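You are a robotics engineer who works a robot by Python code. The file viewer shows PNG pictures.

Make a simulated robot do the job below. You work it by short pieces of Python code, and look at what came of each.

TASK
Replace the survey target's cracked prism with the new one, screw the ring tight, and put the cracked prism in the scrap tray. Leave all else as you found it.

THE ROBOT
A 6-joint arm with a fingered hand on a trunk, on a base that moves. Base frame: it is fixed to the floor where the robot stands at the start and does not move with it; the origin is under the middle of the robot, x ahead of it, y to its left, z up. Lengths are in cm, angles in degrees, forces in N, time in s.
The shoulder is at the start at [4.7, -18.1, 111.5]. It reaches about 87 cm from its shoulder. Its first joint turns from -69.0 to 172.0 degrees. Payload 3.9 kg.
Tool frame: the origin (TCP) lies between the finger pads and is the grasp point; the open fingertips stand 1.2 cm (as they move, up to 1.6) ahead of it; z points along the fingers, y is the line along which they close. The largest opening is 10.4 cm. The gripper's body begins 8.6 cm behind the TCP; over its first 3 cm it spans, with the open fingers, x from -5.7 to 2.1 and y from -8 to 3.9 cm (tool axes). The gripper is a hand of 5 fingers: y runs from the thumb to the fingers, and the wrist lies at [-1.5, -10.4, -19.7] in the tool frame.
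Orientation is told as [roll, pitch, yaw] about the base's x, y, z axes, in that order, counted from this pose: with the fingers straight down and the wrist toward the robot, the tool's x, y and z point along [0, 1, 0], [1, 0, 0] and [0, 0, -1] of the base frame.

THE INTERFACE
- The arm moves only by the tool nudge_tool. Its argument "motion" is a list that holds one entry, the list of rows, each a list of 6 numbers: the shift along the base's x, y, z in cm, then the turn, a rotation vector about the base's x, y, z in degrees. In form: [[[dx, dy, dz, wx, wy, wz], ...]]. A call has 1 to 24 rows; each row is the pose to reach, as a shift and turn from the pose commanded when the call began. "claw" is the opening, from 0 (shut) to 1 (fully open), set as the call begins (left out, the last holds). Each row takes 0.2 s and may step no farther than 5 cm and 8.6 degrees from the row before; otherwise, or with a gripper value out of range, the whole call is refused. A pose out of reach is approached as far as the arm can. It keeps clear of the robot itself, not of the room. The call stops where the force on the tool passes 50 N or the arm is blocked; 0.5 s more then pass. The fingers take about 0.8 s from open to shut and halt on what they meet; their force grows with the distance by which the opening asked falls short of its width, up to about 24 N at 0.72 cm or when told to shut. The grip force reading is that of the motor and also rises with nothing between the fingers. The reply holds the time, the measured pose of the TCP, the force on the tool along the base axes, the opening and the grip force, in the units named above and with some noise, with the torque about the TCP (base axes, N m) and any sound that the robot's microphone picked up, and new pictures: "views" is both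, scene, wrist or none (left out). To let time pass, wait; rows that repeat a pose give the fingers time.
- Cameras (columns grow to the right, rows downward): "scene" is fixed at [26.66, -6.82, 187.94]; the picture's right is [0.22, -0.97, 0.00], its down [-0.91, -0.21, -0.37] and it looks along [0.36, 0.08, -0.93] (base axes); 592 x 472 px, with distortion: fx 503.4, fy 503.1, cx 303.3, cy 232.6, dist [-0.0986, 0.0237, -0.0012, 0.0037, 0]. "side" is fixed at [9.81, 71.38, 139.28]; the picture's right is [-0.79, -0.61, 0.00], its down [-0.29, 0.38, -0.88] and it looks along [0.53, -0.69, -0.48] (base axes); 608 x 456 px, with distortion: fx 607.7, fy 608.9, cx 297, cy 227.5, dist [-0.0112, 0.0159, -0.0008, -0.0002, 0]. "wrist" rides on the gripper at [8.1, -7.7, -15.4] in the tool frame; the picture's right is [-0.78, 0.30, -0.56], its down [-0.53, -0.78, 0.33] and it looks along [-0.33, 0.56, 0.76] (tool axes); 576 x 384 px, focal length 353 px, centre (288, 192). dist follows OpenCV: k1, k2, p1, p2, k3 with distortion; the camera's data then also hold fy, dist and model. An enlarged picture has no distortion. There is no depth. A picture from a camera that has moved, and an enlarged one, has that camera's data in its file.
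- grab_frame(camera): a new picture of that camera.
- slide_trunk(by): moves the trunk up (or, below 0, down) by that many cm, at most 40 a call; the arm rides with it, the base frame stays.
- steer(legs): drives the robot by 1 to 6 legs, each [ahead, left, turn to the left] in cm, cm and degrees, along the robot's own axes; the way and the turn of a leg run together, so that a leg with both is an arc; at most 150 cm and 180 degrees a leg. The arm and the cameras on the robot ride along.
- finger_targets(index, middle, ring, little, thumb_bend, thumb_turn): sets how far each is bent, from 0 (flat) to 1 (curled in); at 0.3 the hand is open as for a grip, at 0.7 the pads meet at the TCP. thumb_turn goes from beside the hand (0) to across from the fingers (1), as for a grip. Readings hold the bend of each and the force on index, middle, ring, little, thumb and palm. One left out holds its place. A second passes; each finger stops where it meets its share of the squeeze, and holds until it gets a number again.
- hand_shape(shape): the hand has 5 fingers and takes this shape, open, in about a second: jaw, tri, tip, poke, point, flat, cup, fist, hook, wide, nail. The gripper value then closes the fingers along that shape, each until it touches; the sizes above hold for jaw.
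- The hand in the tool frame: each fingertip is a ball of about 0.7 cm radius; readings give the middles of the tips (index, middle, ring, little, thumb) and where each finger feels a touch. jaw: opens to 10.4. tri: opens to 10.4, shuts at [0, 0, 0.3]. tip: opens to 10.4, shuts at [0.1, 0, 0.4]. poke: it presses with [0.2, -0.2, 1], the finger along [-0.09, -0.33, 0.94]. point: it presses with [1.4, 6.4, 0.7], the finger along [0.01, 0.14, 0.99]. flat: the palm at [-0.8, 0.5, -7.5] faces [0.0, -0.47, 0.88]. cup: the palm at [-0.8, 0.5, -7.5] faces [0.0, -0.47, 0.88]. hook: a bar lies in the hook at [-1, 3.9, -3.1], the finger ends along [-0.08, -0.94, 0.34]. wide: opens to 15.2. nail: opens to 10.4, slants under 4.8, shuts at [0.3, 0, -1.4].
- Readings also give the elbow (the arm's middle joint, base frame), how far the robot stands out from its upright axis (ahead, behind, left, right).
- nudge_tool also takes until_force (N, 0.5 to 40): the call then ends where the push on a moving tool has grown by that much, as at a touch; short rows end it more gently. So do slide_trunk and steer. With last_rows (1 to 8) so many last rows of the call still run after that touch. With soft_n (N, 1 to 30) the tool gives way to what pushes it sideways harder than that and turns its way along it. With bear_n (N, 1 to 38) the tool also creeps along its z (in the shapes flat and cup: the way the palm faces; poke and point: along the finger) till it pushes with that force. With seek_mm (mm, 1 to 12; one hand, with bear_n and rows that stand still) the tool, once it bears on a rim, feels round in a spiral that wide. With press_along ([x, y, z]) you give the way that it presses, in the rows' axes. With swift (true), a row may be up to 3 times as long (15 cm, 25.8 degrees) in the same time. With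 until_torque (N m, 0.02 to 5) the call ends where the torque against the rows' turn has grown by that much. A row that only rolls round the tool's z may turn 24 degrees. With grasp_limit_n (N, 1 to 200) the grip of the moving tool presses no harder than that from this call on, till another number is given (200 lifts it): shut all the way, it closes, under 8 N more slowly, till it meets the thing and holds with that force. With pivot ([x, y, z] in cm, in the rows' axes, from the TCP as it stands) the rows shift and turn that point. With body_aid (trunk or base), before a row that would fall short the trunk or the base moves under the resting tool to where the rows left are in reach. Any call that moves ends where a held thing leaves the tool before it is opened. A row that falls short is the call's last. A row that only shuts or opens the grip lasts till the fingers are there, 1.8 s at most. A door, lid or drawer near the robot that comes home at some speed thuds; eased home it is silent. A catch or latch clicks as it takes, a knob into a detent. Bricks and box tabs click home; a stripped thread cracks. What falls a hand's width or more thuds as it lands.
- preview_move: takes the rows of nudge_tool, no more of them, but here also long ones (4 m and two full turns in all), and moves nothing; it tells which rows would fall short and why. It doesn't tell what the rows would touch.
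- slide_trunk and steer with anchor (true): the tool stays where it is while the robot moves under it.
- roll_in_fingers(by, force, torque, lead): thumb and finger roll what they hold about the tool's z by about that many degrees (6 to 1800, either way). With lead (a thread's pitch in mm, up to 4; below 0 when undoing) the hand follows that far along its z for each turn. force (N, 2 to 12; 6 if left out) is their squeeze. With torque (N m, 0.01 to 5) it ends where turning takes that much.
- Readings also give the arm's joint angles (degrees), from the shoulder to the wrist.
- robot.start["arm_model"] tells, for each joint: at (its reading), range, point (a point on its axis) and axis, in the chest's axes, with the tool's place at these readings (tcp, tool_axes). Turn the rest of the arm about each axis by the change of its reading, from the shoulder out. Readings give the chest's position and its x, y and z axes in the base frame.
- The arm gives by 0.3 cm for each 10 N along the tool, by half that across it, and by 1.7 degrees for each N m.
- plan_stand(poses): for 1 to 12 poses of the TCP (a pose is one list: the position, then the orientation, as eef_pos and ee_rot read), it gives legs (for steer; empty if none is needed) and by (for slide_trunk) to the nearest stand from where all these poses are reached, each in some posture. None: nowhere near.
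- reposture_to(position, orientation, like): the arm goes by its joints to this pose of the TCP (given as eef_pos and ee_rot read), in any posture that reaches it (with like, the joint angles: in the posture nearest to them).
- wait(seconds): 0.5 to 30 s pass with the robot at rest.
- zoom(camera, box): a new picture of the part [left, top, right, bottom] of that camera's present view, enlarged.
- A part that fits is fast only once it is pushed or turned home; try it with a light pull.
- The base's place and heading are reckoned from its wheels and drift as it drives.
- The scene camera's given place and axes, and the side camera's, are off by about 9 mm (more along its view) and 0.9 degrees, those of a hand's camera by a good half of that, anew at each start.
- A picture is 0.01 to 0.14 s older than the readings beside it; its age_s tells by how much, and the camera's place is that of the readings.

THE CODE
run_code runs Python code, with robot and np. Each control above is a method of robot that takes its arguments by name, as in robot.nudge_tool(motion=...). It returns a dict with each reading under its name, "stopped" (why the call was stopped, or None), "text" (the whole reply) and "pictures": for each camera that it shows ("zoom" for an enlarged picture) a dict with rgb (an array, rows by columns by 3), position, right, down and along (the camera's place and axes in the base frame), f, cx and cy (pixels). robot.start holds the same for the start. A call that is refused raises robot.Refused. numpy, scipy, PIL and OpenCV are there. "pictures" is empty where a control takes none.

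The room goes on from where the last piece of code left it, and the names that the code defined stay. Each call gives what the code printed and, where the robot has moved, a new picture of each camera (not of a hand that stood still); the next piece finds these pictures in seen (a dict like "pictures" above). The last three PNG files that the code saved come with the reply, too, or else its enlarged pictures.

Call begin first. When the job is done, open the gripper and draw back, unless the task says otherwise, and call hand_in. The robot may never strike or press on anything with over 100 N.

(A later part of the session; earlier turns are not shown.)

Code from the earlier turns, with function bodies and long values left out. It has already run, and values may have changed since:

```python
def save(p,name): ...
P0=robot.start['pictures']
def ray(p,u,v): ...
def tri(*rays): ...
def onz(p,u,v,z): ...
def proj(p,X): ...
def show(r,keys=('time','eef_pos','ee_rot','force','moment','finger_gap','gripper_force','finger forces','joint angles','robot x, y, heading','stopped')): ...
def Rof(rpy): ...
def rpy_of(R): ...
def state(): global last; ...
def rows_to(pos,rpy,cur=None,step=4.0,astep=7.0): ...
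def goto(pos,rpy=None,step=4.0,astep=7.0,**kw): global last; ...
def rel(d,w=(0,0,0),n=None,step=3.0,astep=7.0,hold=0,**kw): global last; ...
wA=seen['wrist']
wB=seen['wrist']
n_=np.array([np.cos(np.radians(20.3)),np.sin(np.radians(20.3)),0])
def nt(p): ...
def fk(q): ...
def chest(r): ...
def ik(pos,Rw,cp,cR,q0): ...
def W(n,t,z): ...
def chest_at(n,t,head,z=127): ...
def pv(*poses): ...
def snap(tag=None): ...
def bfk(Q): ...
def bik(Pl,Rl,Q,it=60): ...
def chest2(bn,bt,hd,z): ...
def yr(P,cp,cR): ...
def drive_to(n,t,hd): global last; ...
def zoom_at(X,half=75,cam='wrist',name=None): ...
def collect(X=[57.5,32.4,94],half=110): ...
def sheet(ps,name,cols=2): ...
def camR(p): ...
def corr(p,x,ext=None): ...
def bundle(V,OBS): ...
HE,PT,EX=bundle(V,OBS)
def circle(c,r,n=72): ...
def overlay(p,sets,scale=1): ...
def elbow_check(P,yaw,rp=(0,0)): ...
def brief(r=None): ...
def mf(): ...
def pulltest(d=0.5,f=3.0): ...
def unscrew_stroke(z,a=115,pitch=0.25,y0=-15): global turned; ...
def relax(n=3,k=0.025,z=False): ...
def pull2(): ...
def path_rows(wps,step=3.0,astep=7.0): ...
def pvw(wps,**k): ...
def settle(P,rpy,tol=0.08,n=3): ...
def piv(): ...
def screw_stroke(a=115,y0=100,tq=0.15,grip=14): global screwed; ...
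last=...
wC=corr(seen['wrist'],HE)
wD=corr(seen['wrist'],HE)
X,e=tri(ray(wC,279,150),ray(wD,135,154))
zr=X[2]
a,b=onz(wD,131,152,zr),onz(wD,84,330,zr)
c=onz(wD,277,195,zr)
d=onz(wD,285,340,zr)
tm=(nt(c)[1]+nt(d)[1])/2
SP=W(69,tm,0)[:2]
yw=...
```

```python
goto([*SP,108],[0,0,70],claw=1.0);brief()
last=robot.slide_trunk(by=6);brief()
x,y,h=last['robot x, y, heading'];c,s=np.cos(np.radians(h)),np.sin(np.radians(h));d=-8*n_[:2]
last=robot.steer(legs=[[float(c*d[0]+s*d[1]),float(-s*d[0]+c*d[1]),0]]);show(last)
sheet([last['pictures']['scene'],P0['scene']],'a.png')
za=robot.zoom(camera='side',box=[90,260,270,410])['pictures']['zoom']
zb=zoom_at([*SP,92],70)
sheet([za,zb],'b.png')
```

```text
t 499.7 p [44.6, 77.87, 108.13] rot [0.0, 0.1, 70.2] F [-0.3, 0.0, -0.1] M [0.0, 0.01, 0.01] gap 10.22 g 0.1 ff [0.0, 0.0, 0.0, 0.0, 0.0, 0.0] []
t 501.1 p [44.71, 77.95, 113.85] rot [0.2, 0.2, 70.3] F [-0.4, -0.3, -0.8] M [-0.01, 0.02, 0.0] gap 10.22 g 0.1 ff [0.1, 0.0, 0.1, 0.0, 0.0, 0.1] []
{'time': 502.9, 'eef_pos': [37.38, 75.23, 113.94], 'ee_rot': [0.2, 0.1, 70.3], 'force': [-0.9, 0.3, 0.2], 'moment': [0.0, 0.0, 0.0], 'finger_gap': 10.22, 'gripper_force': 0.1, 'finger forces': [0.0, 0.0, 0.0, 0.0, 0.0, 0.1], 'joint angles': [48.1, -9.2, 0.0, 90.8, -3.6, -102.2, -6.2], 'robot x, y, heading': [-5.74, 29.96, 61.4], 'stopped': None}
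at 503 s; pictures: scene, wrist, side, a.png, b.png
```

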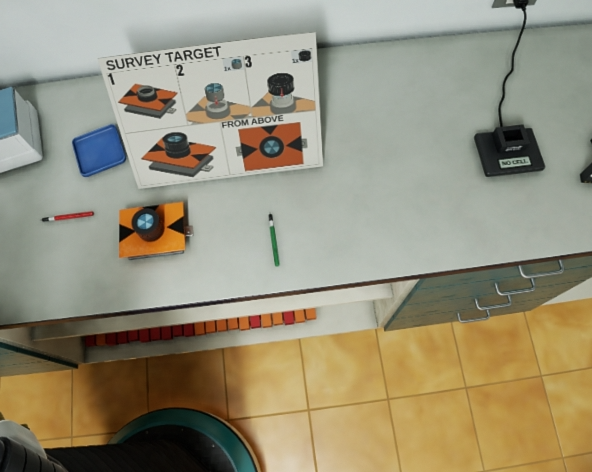

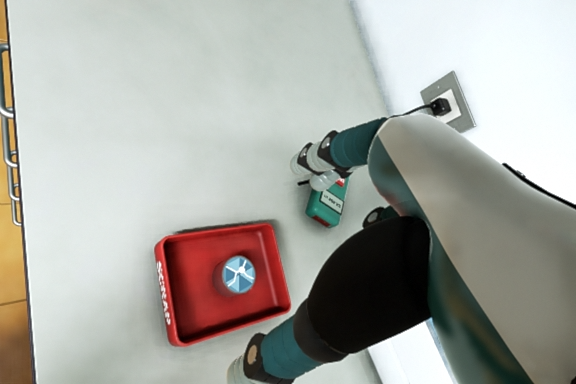

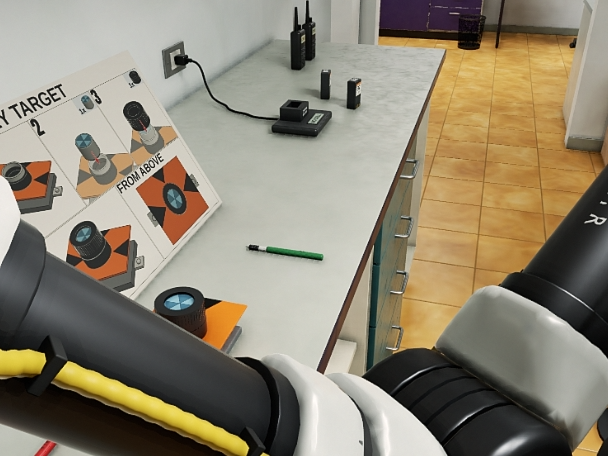

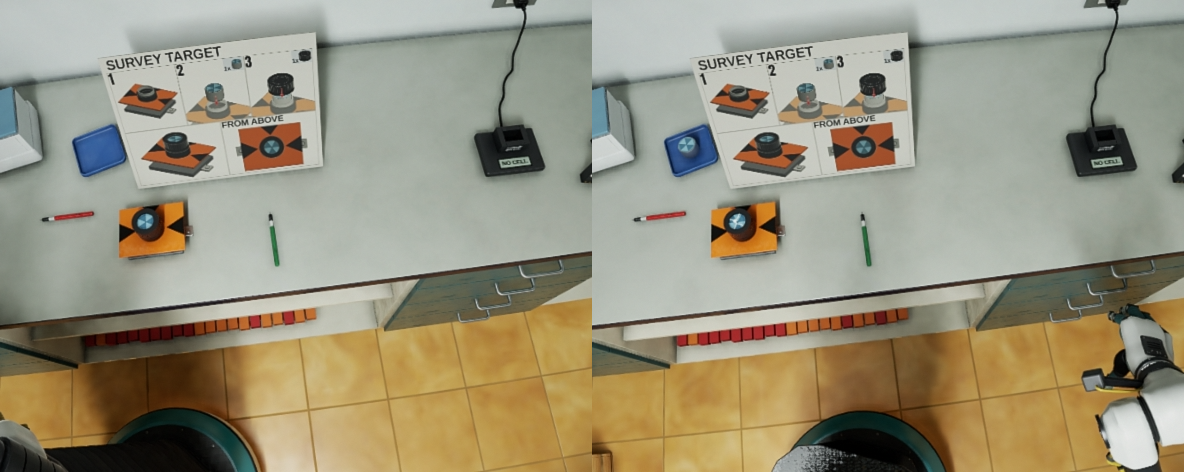

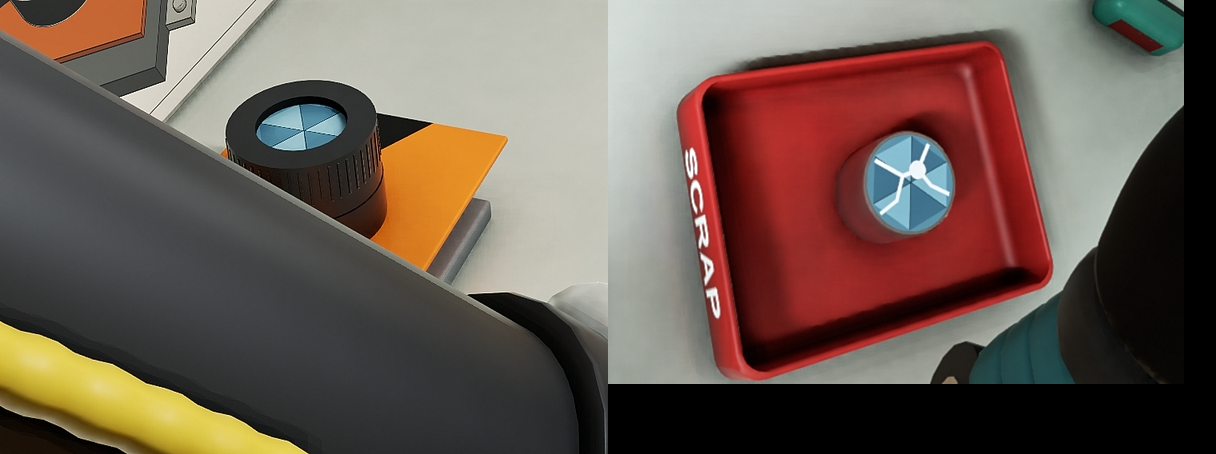

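Request:
hand_in()

```text
Handed in.
```

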